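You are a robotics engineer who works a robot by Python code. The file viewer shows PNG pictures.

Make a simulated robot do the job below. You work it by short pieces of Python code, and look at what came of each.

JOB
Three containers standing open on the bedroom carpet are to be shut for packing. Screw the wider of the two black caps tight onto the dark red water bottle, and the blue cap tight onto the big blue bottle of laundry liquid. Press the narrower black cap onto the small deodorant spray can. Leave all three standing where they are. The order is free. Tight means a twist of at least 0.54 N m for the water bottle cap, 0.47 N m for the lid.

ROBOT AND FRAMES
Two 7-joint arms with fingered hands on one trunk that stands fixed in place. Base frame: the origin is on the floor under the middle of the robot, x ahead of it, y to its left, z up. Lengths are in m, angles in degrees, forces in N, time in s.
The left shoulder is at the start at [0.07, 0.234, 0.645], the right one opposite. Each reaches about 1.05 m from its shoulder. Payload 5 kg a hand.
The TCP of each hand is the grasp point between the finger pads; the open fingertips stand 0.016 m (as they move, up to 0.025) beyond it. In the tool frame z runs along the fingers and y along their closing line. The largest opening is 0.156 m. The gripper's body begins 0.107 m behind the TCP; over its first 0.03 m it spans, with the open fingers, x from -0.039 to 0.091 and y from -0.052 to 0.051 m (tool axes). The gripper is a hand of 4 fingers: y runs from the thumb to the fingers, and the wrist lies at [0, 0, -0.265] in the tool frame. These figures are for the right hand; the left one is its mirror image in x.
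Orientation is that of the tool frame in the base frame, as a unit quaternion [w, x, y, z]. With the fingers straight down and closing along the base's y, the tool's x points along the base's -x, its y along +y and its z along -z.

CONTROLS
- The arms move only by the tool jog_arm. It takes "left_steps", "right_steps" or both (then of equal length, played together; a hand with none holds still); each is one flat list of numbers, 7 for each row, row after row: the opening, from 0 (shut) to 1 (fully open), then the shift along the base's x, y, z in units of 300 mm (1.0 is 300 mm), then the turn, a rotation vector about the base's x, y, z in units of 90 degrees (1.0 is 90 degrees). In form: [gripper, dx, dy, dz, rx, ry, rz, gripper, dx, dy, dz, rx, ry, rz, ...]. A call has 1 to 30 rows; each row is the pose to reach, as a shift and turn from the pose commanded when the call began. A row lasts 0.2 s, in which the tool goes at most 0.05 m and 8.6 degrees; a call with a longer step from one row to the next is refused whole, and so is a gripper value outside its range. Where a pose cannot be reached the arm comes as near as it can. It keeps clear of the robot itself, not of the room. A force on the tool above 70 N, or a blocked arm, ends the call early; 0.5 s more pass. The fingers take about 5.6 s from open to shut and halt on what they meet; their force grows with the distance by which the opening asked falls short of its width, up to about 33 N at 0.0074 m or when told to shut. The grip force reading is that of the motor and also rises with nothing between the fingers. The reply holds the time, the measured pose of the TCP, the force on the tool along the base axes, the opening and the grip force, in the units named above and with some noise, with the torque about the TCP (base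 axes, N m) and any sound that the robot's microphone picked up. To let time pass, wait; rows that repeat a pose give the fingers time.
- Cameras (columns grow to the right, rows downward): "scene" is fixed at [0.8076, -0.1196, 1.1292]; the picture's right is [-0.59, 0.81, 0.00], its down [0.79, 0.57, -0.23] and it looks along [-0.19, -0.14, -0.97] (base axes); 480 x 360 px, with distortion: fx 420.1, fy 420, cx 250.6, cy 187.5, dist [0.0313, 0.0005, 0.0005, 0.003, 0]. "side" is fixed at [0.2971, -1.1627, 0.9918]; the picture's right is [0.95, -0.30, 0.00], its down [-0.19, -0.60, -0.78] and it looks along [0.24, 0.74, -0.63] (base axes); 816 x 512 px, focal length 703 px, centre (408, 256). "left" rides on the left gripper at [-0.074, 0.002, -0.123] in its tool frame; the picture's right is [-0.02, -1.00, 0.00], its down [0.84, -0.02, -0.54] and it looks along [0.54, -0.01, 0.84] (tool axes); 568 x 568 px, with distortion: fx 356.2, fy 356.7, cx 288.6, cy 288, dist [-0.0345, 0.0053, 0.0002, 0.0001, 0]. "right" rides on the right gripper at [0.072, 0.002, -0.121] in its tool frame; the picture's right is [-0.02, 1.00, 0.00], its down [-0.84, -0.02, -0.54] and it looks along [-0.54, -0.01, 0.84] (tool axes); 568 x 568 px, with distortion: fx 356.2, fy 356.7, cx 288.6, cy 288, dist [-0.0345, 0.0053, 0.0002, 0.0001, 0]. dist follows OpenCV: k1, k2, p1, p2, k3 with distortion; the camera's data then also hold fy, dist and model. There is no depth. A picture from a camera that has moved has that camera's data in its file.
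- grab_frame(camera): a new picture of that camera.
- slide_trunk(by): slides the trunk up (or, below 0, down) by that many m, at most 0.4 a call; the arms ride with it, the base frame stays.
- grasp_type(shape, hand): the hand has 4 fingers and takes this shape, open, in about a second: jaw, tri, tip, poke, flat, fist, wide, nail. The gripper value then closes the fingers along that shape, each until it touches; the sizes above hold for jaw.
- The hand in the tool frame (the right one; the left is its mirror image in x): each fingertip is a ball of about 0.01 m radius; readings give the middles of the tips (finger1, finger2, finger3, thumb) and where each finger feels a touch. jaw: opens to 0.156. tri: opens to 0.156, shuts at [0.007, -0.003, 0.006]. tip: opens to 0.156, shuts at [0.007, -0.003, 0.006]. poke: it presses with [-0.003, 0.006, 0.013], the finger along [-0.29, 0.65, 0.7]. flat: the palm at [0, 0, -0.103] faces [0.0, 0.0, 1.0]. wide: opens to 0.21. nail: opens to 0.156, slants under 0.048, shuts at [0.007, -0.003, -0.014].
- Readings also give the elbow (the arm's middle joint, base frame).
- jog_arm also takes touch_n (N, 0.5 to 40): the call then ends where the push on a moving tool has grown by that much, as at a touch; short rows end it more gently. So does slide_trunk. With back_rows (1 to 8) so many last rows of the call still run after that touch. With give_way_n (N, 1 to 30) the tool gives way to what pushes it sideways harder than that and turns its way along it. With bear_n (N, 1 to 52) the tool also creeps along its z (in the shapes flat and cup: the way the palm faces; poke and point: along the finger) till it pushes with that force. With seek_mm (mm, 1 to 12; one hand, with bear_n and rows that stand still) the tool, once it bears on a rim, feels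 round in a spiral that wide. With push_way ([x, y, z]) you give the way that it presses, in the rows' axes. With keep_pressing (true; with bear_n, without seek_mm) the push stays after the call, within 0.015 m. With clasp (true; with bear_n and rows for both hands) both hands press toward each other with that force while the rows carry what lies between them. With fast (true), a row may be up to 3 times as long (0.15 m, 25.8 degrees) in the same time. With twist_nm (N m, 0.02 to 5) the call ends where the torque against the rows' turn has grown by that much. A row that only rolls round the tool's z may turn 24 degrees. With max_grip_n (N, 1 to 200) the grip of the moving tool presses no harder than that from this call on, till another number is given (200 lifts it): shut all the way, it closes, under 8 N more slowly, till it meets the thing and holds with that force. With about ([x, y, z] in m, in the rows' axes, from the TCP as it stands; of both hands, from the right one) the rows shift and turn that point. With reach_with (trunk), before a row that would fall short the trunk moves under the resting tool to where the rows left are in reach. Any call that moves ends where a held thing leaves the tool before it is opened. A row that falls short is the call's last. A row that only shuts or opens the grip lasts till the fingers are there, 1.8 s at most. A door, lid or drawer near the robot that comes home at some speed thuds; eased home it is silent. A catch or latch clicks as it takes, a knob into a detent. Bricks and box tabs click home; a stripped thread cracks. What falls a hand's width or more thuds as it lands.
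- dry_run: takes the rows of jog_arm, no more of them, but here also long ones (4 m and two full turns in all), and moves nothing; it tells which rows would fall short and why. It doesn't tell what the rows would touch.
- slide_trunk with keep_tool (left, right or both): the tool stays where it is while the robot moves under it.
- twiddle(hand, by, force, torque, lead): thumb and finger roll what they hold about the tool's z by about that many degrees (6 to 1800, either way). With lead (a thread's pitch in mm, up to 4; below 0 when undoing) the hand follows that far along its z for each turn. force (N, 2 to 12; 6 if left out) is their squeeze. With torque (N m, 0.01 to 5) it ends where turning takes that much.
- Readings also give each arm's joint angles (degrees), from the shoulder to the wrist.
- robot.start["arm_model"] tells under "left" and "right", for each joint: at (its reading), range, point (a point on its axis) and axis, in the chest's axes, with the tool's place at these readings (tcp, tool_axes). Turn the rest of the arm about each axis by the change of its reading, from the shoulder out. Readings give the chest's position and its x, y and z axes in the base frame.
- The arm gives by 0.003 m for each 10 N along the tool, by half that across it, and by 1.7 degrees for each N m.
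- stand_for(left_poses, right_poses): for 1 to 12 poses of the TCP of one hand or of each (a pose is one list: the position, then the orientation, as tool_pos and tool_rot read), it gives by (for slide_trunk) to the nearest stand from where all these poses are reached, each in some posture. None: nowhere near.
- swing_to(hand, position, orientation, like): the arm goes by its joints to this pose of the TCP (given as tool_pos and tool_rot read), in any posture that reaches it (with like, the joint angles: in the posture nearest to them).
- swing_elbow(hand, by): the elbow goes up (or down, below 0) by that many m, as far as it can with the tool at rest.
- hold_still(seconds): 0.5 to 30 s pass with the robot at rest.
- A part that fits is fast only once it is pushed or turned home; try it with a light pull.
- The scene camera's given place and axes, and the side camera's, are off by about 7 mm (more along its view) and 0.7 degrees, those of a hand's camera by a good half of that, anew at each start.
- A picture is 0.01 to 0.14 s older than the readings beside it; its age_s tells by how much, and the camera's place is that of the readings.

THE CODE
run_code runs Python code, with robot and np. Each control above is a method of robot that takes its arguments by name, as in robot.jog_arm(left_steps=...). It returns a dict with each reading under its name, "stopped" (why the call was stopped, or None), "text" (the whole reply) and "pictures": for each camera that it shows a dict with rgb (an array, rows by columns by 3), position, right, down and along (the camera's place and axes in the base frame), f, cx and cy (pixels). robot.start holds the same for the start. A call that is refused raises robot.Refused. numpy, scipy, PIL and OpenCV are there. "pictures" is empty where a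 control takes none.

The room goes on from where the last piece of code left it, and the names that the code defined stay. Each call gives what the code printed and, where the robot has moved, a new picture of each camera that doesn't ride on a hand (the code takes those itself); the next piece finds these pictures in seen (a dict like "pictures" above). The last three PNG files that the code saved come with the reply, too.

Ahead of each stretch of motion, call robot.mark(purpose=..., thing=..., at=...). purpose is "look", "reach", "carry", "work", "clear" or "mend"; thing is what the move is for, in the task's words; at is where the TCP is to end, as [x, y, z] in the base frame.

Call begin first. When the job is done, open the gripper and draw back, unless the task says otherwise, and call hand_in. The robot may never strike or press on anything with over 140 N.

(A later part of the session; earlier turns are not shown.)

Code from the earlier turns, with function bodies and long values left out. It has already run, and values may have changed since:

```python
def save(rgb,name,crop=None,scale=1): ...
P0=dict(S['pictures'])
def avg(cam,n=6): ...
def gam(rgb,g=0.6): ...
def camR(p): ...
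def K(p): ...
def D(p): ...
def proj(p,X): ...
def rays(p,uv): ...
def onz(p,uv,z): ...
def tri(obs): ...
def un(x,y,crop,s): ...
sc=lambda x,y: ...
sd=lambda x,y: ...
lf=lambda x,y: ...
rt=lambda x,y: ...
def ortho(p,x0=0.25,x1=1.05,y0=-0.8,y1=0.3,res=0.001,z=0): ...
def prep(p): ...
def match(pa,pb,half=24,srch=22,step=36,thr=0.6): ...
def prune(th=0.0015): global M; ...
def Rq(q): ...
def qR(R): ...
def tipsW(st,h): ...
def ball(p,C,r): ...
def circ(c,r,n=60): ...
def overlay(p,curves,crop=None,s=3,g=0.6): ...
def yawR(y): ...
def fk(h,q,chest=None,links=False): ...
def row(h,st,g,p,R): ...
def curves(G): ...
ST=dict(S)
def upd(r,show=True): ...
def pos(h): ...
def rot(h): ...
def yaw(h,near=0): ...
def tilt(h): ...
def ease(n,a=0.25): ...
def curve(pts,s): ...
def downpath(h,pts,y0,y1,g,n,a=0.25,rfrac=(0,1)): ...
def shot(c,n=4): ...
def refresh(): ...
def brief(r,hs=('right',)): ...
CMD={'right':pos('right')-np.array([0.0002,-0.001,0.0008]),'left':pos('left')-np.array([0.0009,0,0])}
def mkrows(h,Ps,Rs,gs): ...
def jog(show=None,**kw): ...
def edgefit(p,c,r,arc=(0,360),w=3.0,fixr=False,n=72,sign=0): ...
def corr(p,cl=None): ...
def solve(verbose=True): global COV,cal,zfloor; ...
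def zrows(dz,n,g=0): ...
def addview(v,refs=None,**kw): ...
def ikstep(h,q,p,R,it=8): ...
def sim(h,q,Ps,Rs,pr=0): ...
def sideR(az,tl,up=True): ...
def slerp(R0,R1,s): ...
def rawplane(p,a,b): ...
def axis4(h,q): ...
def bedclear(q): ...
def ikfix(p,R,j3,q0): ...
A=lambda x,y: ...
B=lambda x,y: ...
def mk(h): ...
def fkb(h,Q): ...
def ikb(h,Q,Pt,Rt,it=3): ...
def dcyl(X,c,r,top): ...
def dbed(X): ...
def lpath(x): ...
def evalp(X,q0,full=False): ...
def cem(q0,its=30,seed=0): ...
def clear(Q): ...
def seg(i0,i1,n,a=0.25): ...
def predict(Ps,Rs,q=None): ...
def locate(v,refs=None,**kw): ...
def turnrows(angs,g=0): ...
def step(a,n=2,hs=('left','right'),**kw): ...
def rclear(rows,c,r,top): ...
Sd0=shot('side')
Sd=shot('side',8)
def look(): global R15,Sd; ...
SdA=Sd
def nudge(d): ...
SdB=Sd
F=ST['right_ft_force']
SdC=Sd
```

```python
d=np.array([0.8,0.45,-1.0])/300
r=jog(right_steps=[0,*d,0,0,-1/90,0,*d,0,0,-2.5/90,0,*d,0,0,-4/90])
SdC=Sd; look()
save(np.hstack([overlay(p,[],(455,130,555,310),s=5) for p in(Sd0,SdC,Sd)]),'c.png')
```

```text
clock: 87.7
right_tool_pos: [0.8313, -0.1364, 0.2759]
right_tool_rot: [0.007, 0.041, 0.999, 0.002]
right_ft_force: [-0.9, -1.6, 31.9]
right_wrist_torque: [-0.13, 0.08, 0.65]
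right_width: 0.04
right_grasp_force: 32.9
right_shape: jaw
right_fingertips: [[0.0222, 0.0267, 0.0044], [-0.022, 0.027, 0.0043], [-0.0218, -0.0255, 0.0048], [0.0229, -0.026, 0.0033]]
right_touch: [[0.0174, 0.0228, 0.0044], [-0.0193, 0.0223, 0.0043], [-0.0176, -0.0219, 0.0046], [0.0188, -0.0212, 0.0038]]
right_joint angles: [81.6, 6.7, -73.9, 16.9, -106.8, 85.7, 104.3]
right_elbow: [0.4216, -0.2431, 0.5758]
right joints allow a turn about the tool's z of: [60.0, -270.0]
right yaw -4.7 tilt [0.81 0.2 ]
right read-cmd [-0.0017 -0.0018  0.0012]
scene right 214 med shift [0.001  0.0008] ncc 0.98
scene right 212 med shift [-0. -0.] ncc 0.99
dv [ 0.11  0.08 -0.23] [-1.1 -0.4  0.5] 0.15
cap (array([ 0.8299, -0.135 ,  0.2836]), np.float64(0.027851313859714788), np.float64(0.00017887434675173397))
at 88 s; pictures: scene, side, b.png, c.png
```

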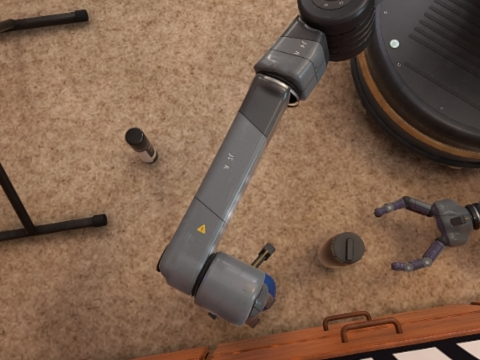

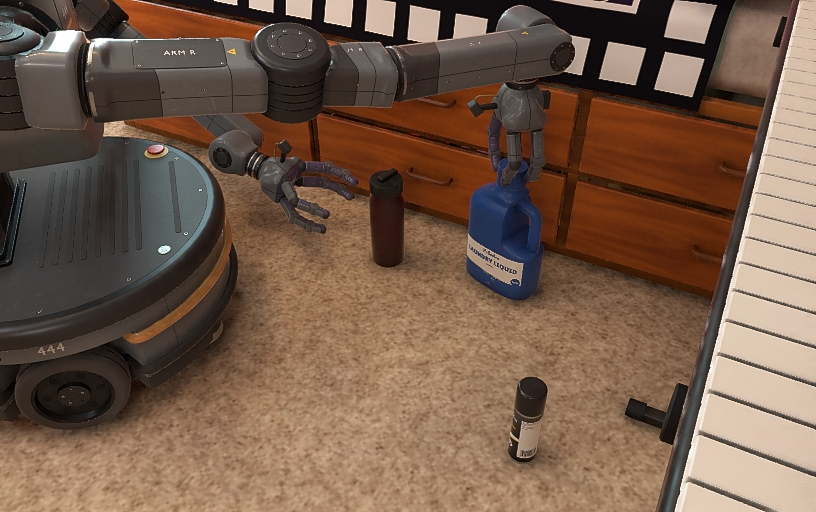

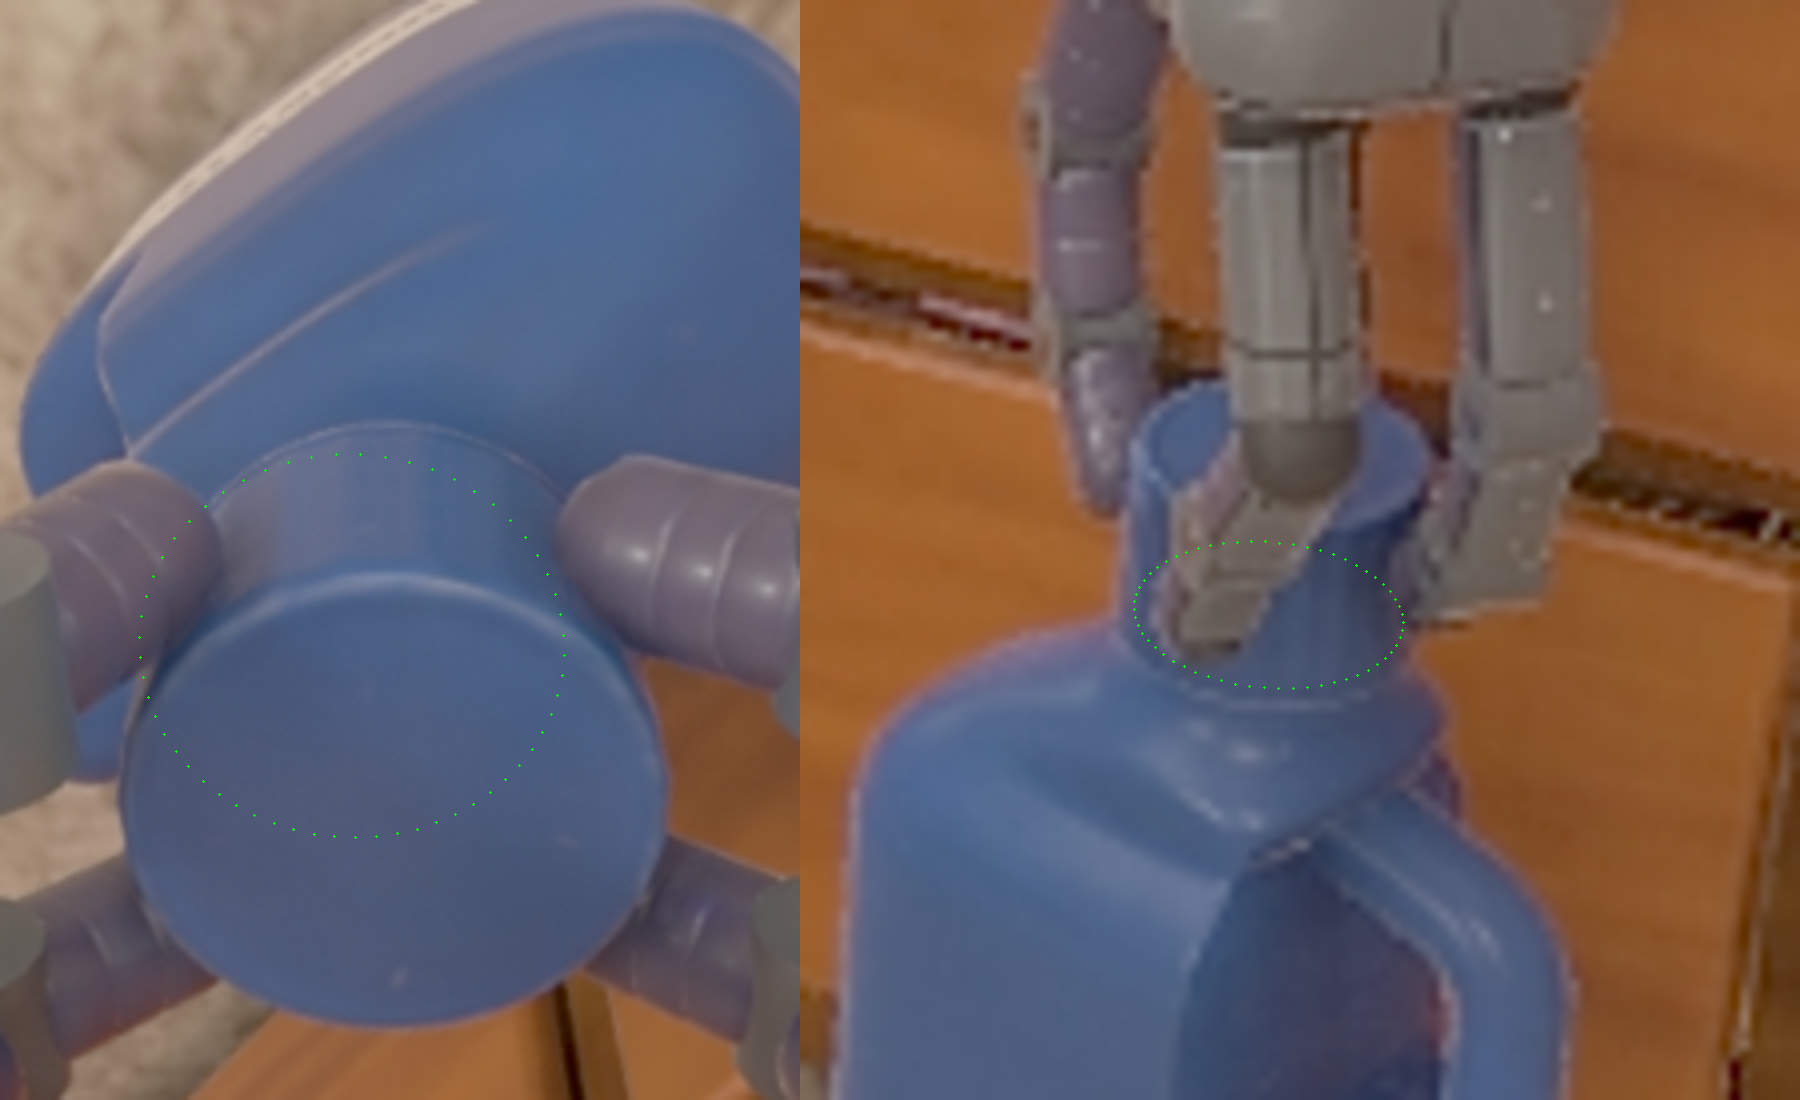

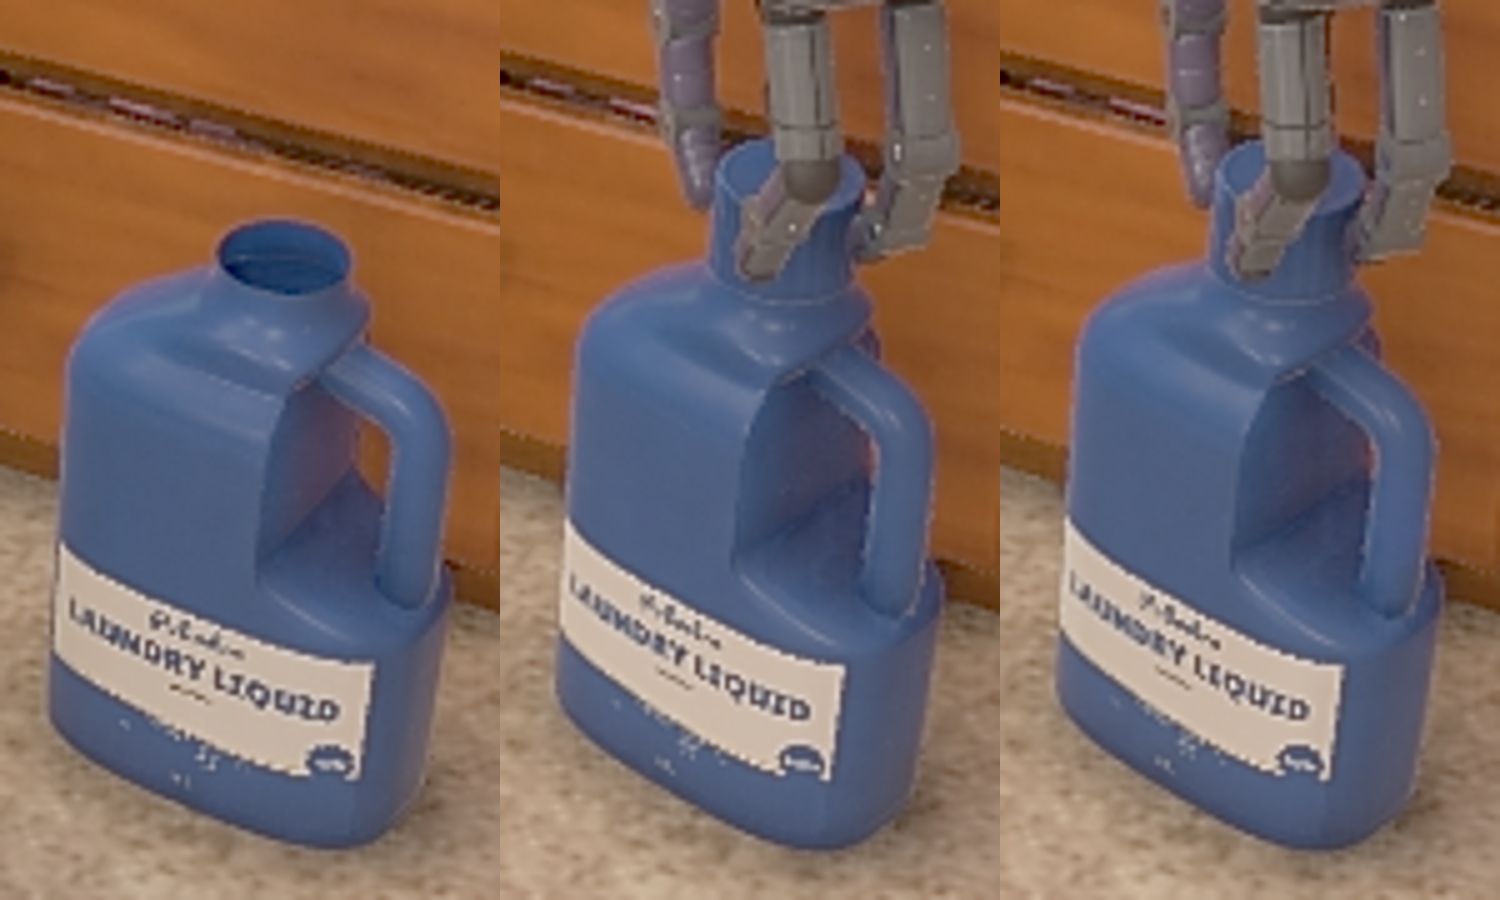

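```python
t=step(2.5,2)
Sd=shot('side',6)
save(np.hstack([overlay(p,[],(455,130,555,310),s=5) for p in(Sd0,SdC,Sd)]),'c.png')
```

```text
step 2.5 yaw -6.9 T [-0.14, 0.08, 0.7] F [-2.7, -1.3, 33.4] TL [0.04, 0.0, 0.02] [ 0.8313 -0.1362  0.2759] None []
at 88 s; pictures: scene, side, c.png
```

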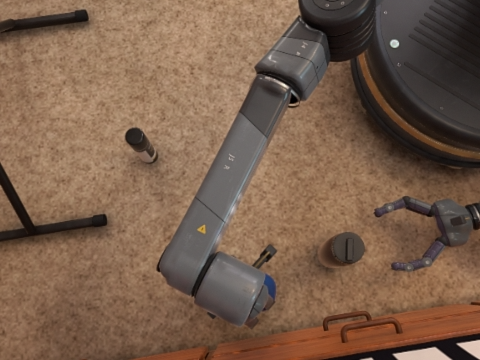

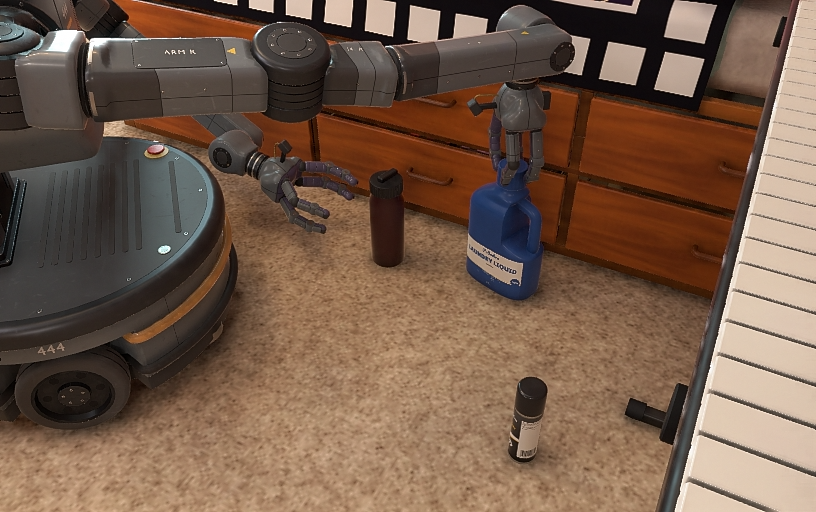

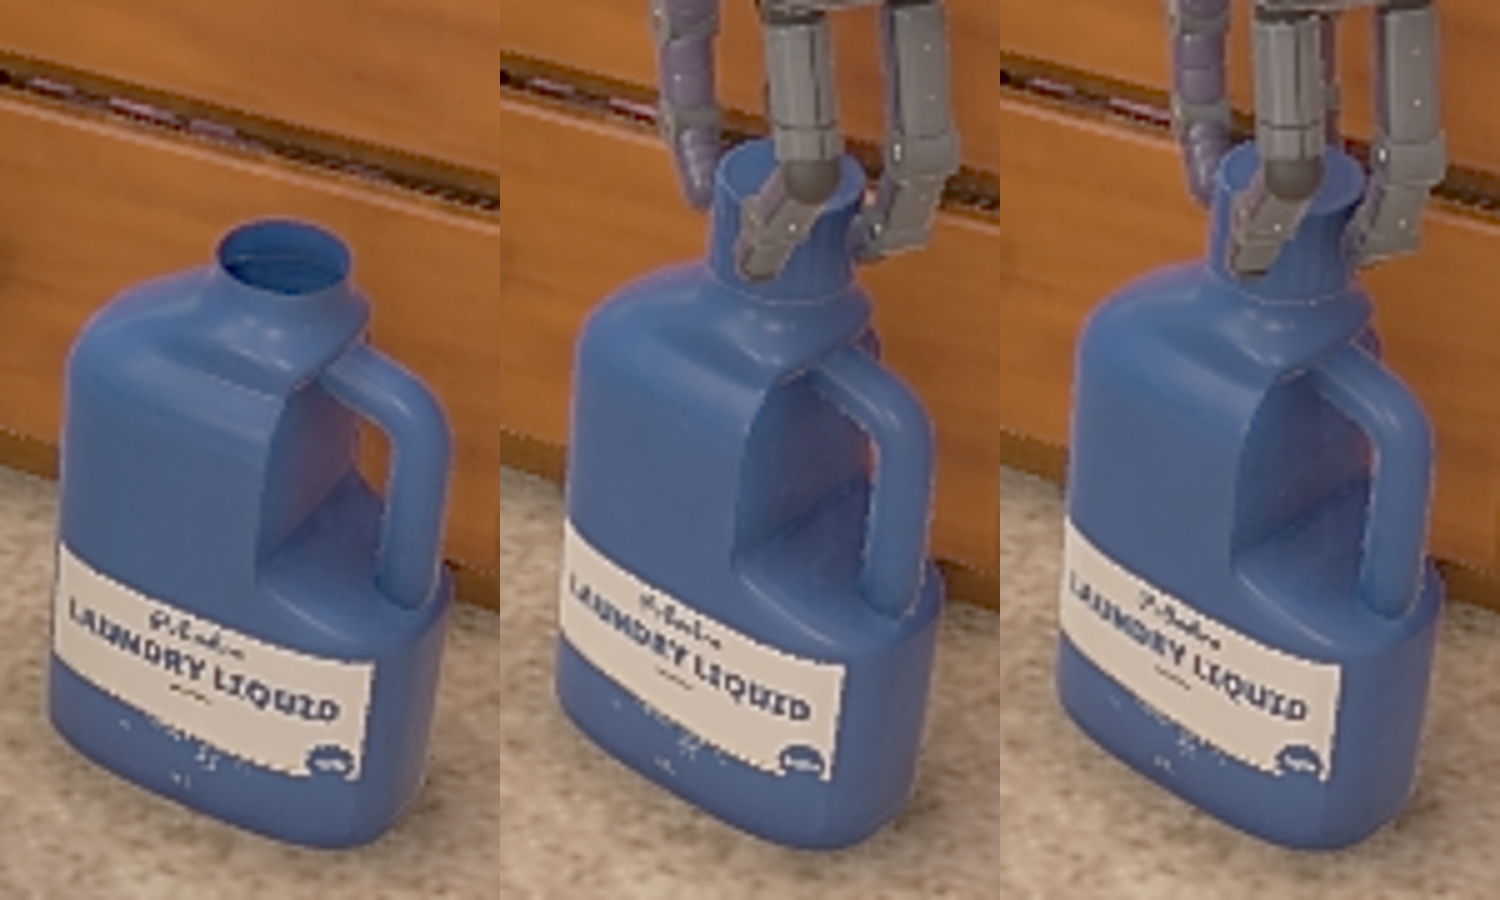

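```python
robot.mark(purpose='clear',thing='laundry liquid bottle',at=[0.69,-0.26,0.39])
r=jog(right_steps=[v for k in (0.3,0.7,1.0) for v in (0,0.002*k/0.3,0,0.0155*k/0.3,0,0,1.5*k/90)])
r=jog(right_steps=[0.45,0,0,0,0,0,0])
CMD['right']=pos('right')
r=jog(right_steps=downpath('right',[[*pos('right')[:2],0.375],[0.69,-0.26,0.39]],-7,-7,0.75,11))
Sc=shot('scene',6); Sd=shot('side',6)
save(np.vstack([overlay(p,[],(110,110,390,320),s=3) for p in(P0['scene'],Sc)]),'a.png')
save(overlay(Sd,[],(340,140,580,480),s=4),'b.png')
L2=shot('left'); R16=shot('right'); save(np.hstack([gam(L2['rgb']),gam(R16['rgb'])]),'c.png',None,1.5)
```

```text
clock: 89.5
right_tool_pos: [0.8313, -0.1367, 0.2765]
right_tool_rot: [0.005, 0.054, 0.999, 0.001]
right_ft_force: [-0.1, 2.3, 11.2]
right_wrist_torque: [-0.04, 0.0, 0.17]
right_width: 0.0396
right_grasp_force: 32.7
right_shape: jaw
right_fingertips: [[0.0222, 0.0267, 0.0044], [-0.022, 0.027, 0.0043], [-0.0218, -0.0255, 0.0048], [0.0233, -0.0255, 0.004]]
right_touch: [[0.0185, 0.0233, 0.0051], [-0.0189, 0.0213, 0.0048], [-0.0174, -0.022, 0.0053], [0.0188, -0.0212, 0.0033]]
right_joint angles: [81.7, 6.9, -74.0, 17.4, -106.7, 86.0, 106.0]
right_elbow: [0.42, -0.2442, 0.5763]
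right joints allow a turn about the tool's z of: [60.0, -280.0]
right yaw -6.2 tilt [0.58 0.08]
right read-cmd [-0.0037 -0.0021 -0.0137]
clock: 91.8
right_tool_pos: [0.8322, -0.1355, 0.2769]
right_tool_rot: [0.005, 0.053, 0.999, 0.0]
right_ft_force: [0.1, -0.4, 0.2]
right_mean force: [0.17, -0.04, 0.45]
right_wrist_torque: [0.01, -0.02, 0.02]
right_width: 0.07
right_grasp_force: 0.1
right_shape: jaw
right_fingertips: [[0.0221, 0.0449, 0.0058], [-0.0221, 0.0451, 0.0062], [-0.0229, -0.0453, 0.0063], [0.0217, -0.0437, 0.0063]]
right_joint angles: [81.8, 7.1, -74.1, 17.9, -106.7, 86.1, 106.1]
right_elbow: [0.4198, -0.2459, 0.5746]
right joints allow a turn about the tool's z of: [60.0, -280.0]
right yaw -6.1 tilt [ 0.57 -0.03]
right read-cmd [-0.0028 -0.001  -0.0133]
right 11 rows; max step 0.0293 0.6
clock: 94.4
right_tool_pos: [0.6925, -0.2624, 0.3846]
right_tool_rot: [-0.004, 0.067, 0.998, 0.001]
right_ft_force: [0.0, -0.6, 1.3]
right_wrist_torque: [-0.03, 0.04, -0.01]
right_width: 0.114
right_grasp_force: 0.1
right_shape: jaw
right_fingertips: [[0.0219, 0.068, 0.0068], [-0.0219, 0.0678, 0.0068], [-0.0224, -0.0673, 0.0066], [0.0225, -0.067, 0.0074]]
right_joint angles: [80.4, 47.3, -70.9, 74.0, -99.4, 99.9, 122.7]
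right_elbow: [0.3293, -0.4708, 0.5818]
right joints allow a turn about the tool's z of: [50.0, -290.0]
right yaw -7.7 tilt [-0.45  0.14]
right read-cmd [ 0.0025 -0.0024 -0.0054]
at 94 s; pictures: scene, side, a.png, b.png, c.png
```

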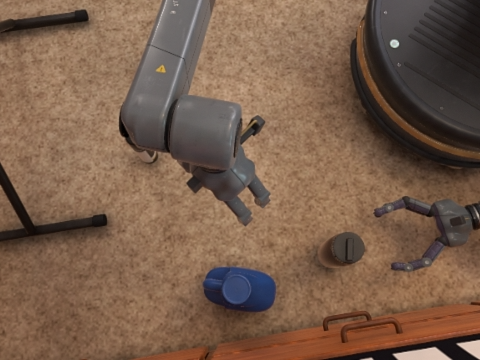

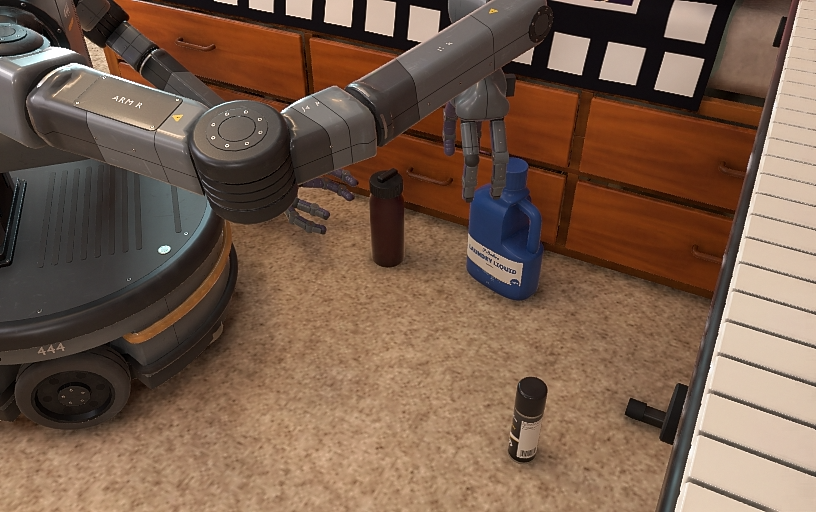

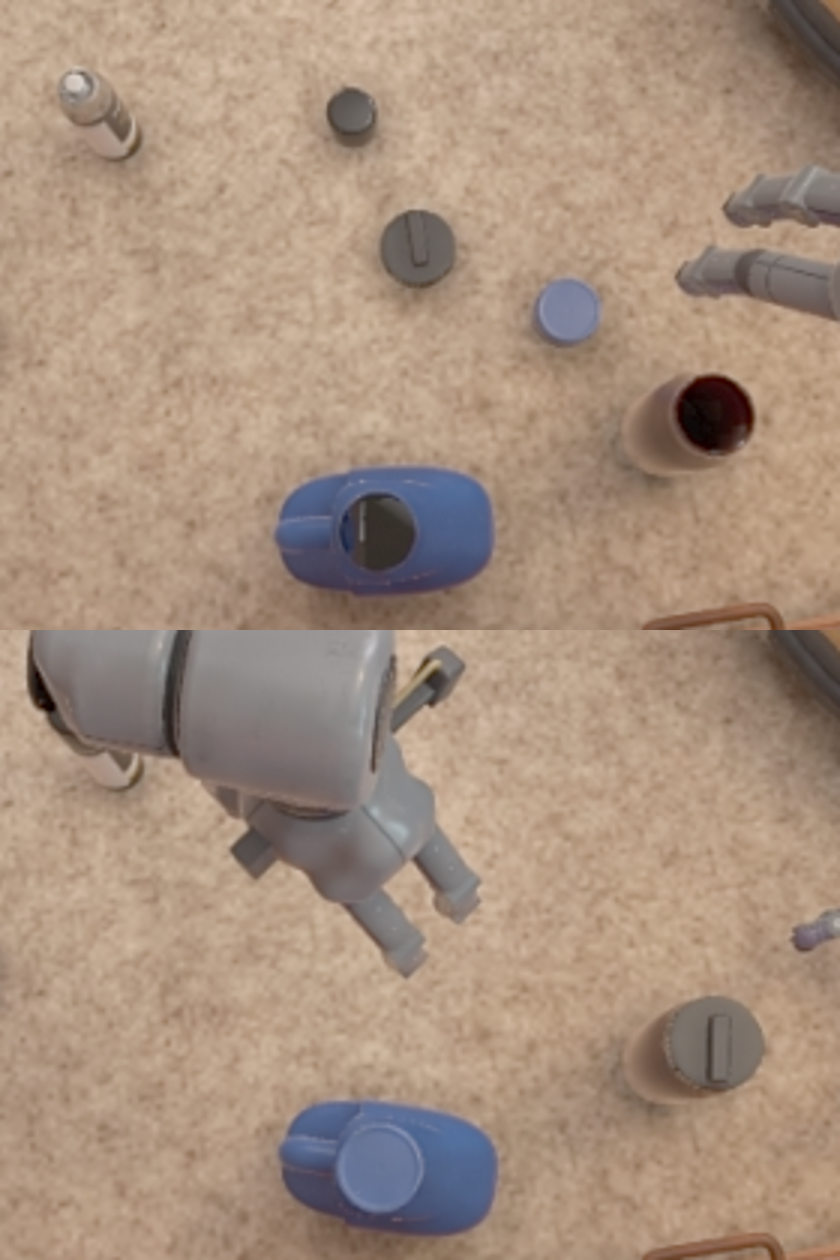

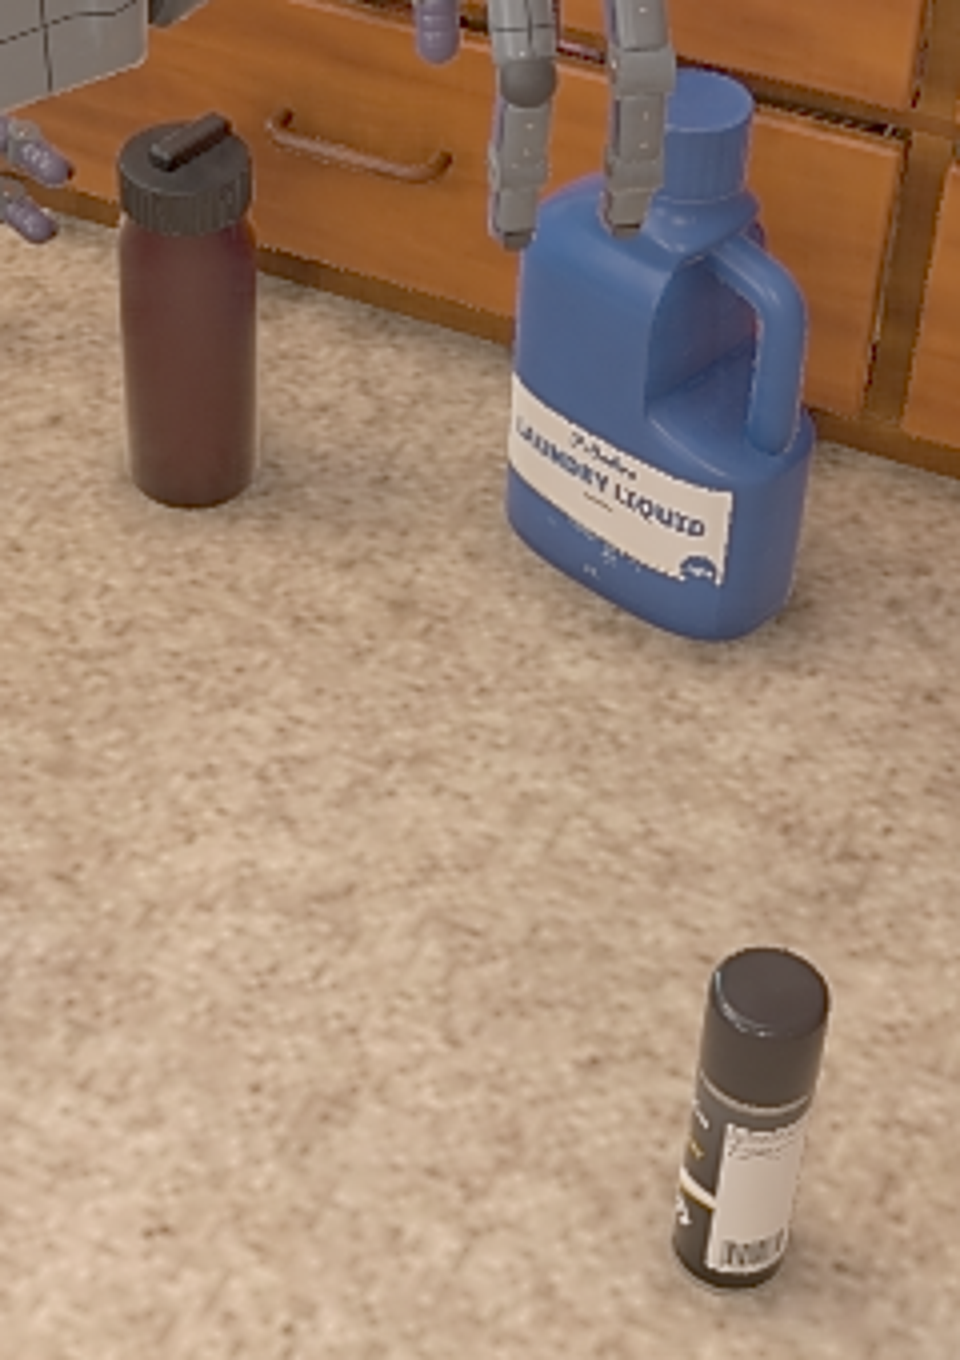

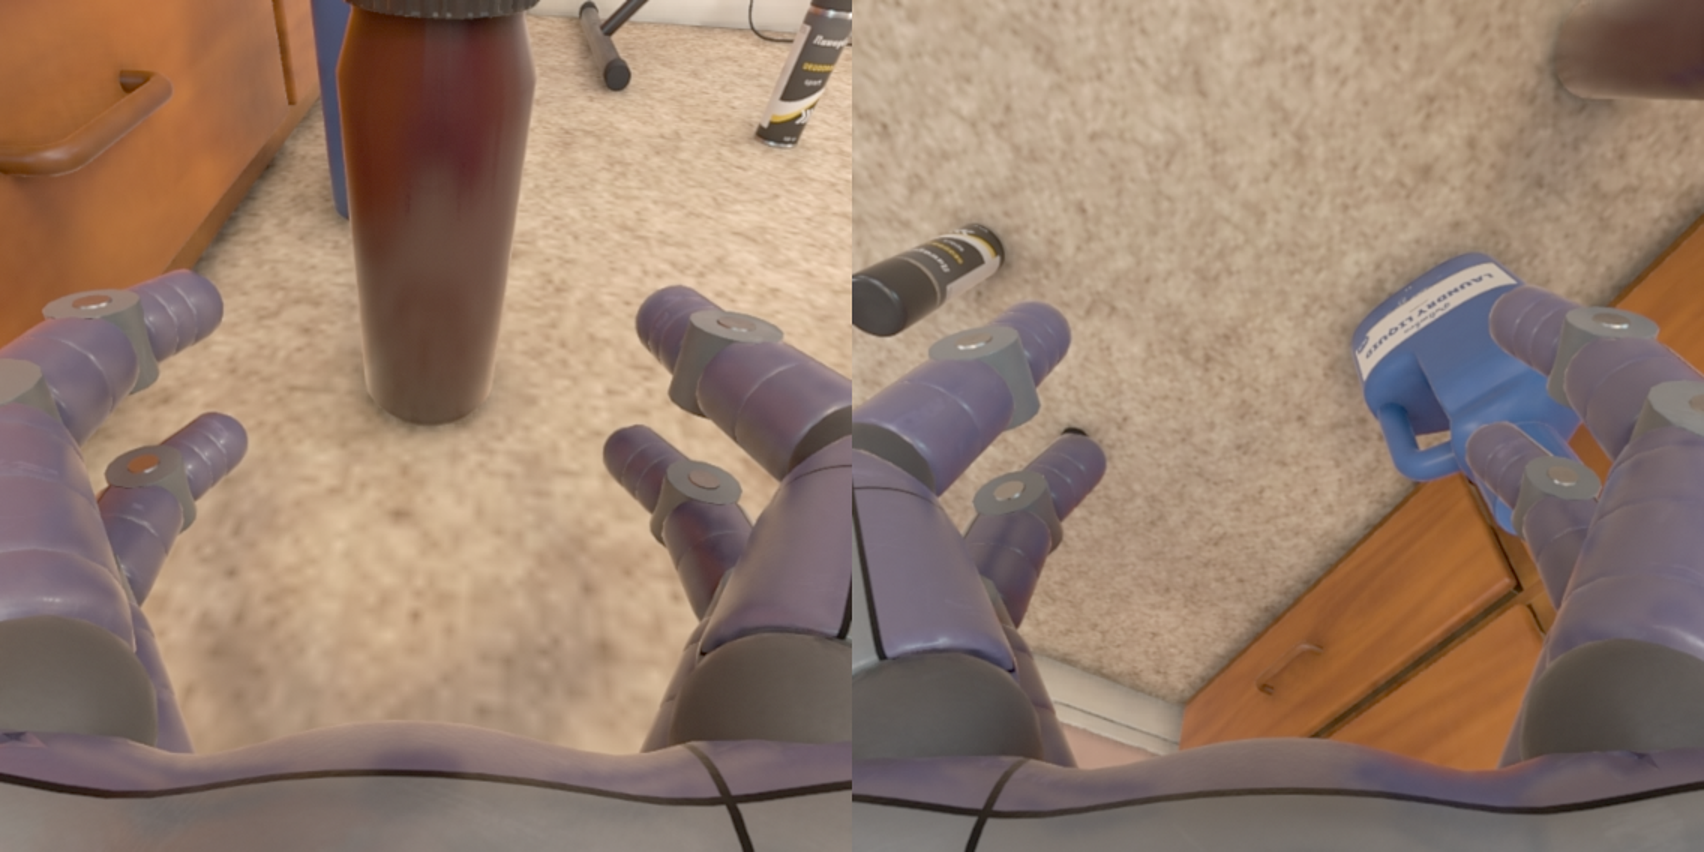

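Request:
hand_in()

```text
Handed in.
```

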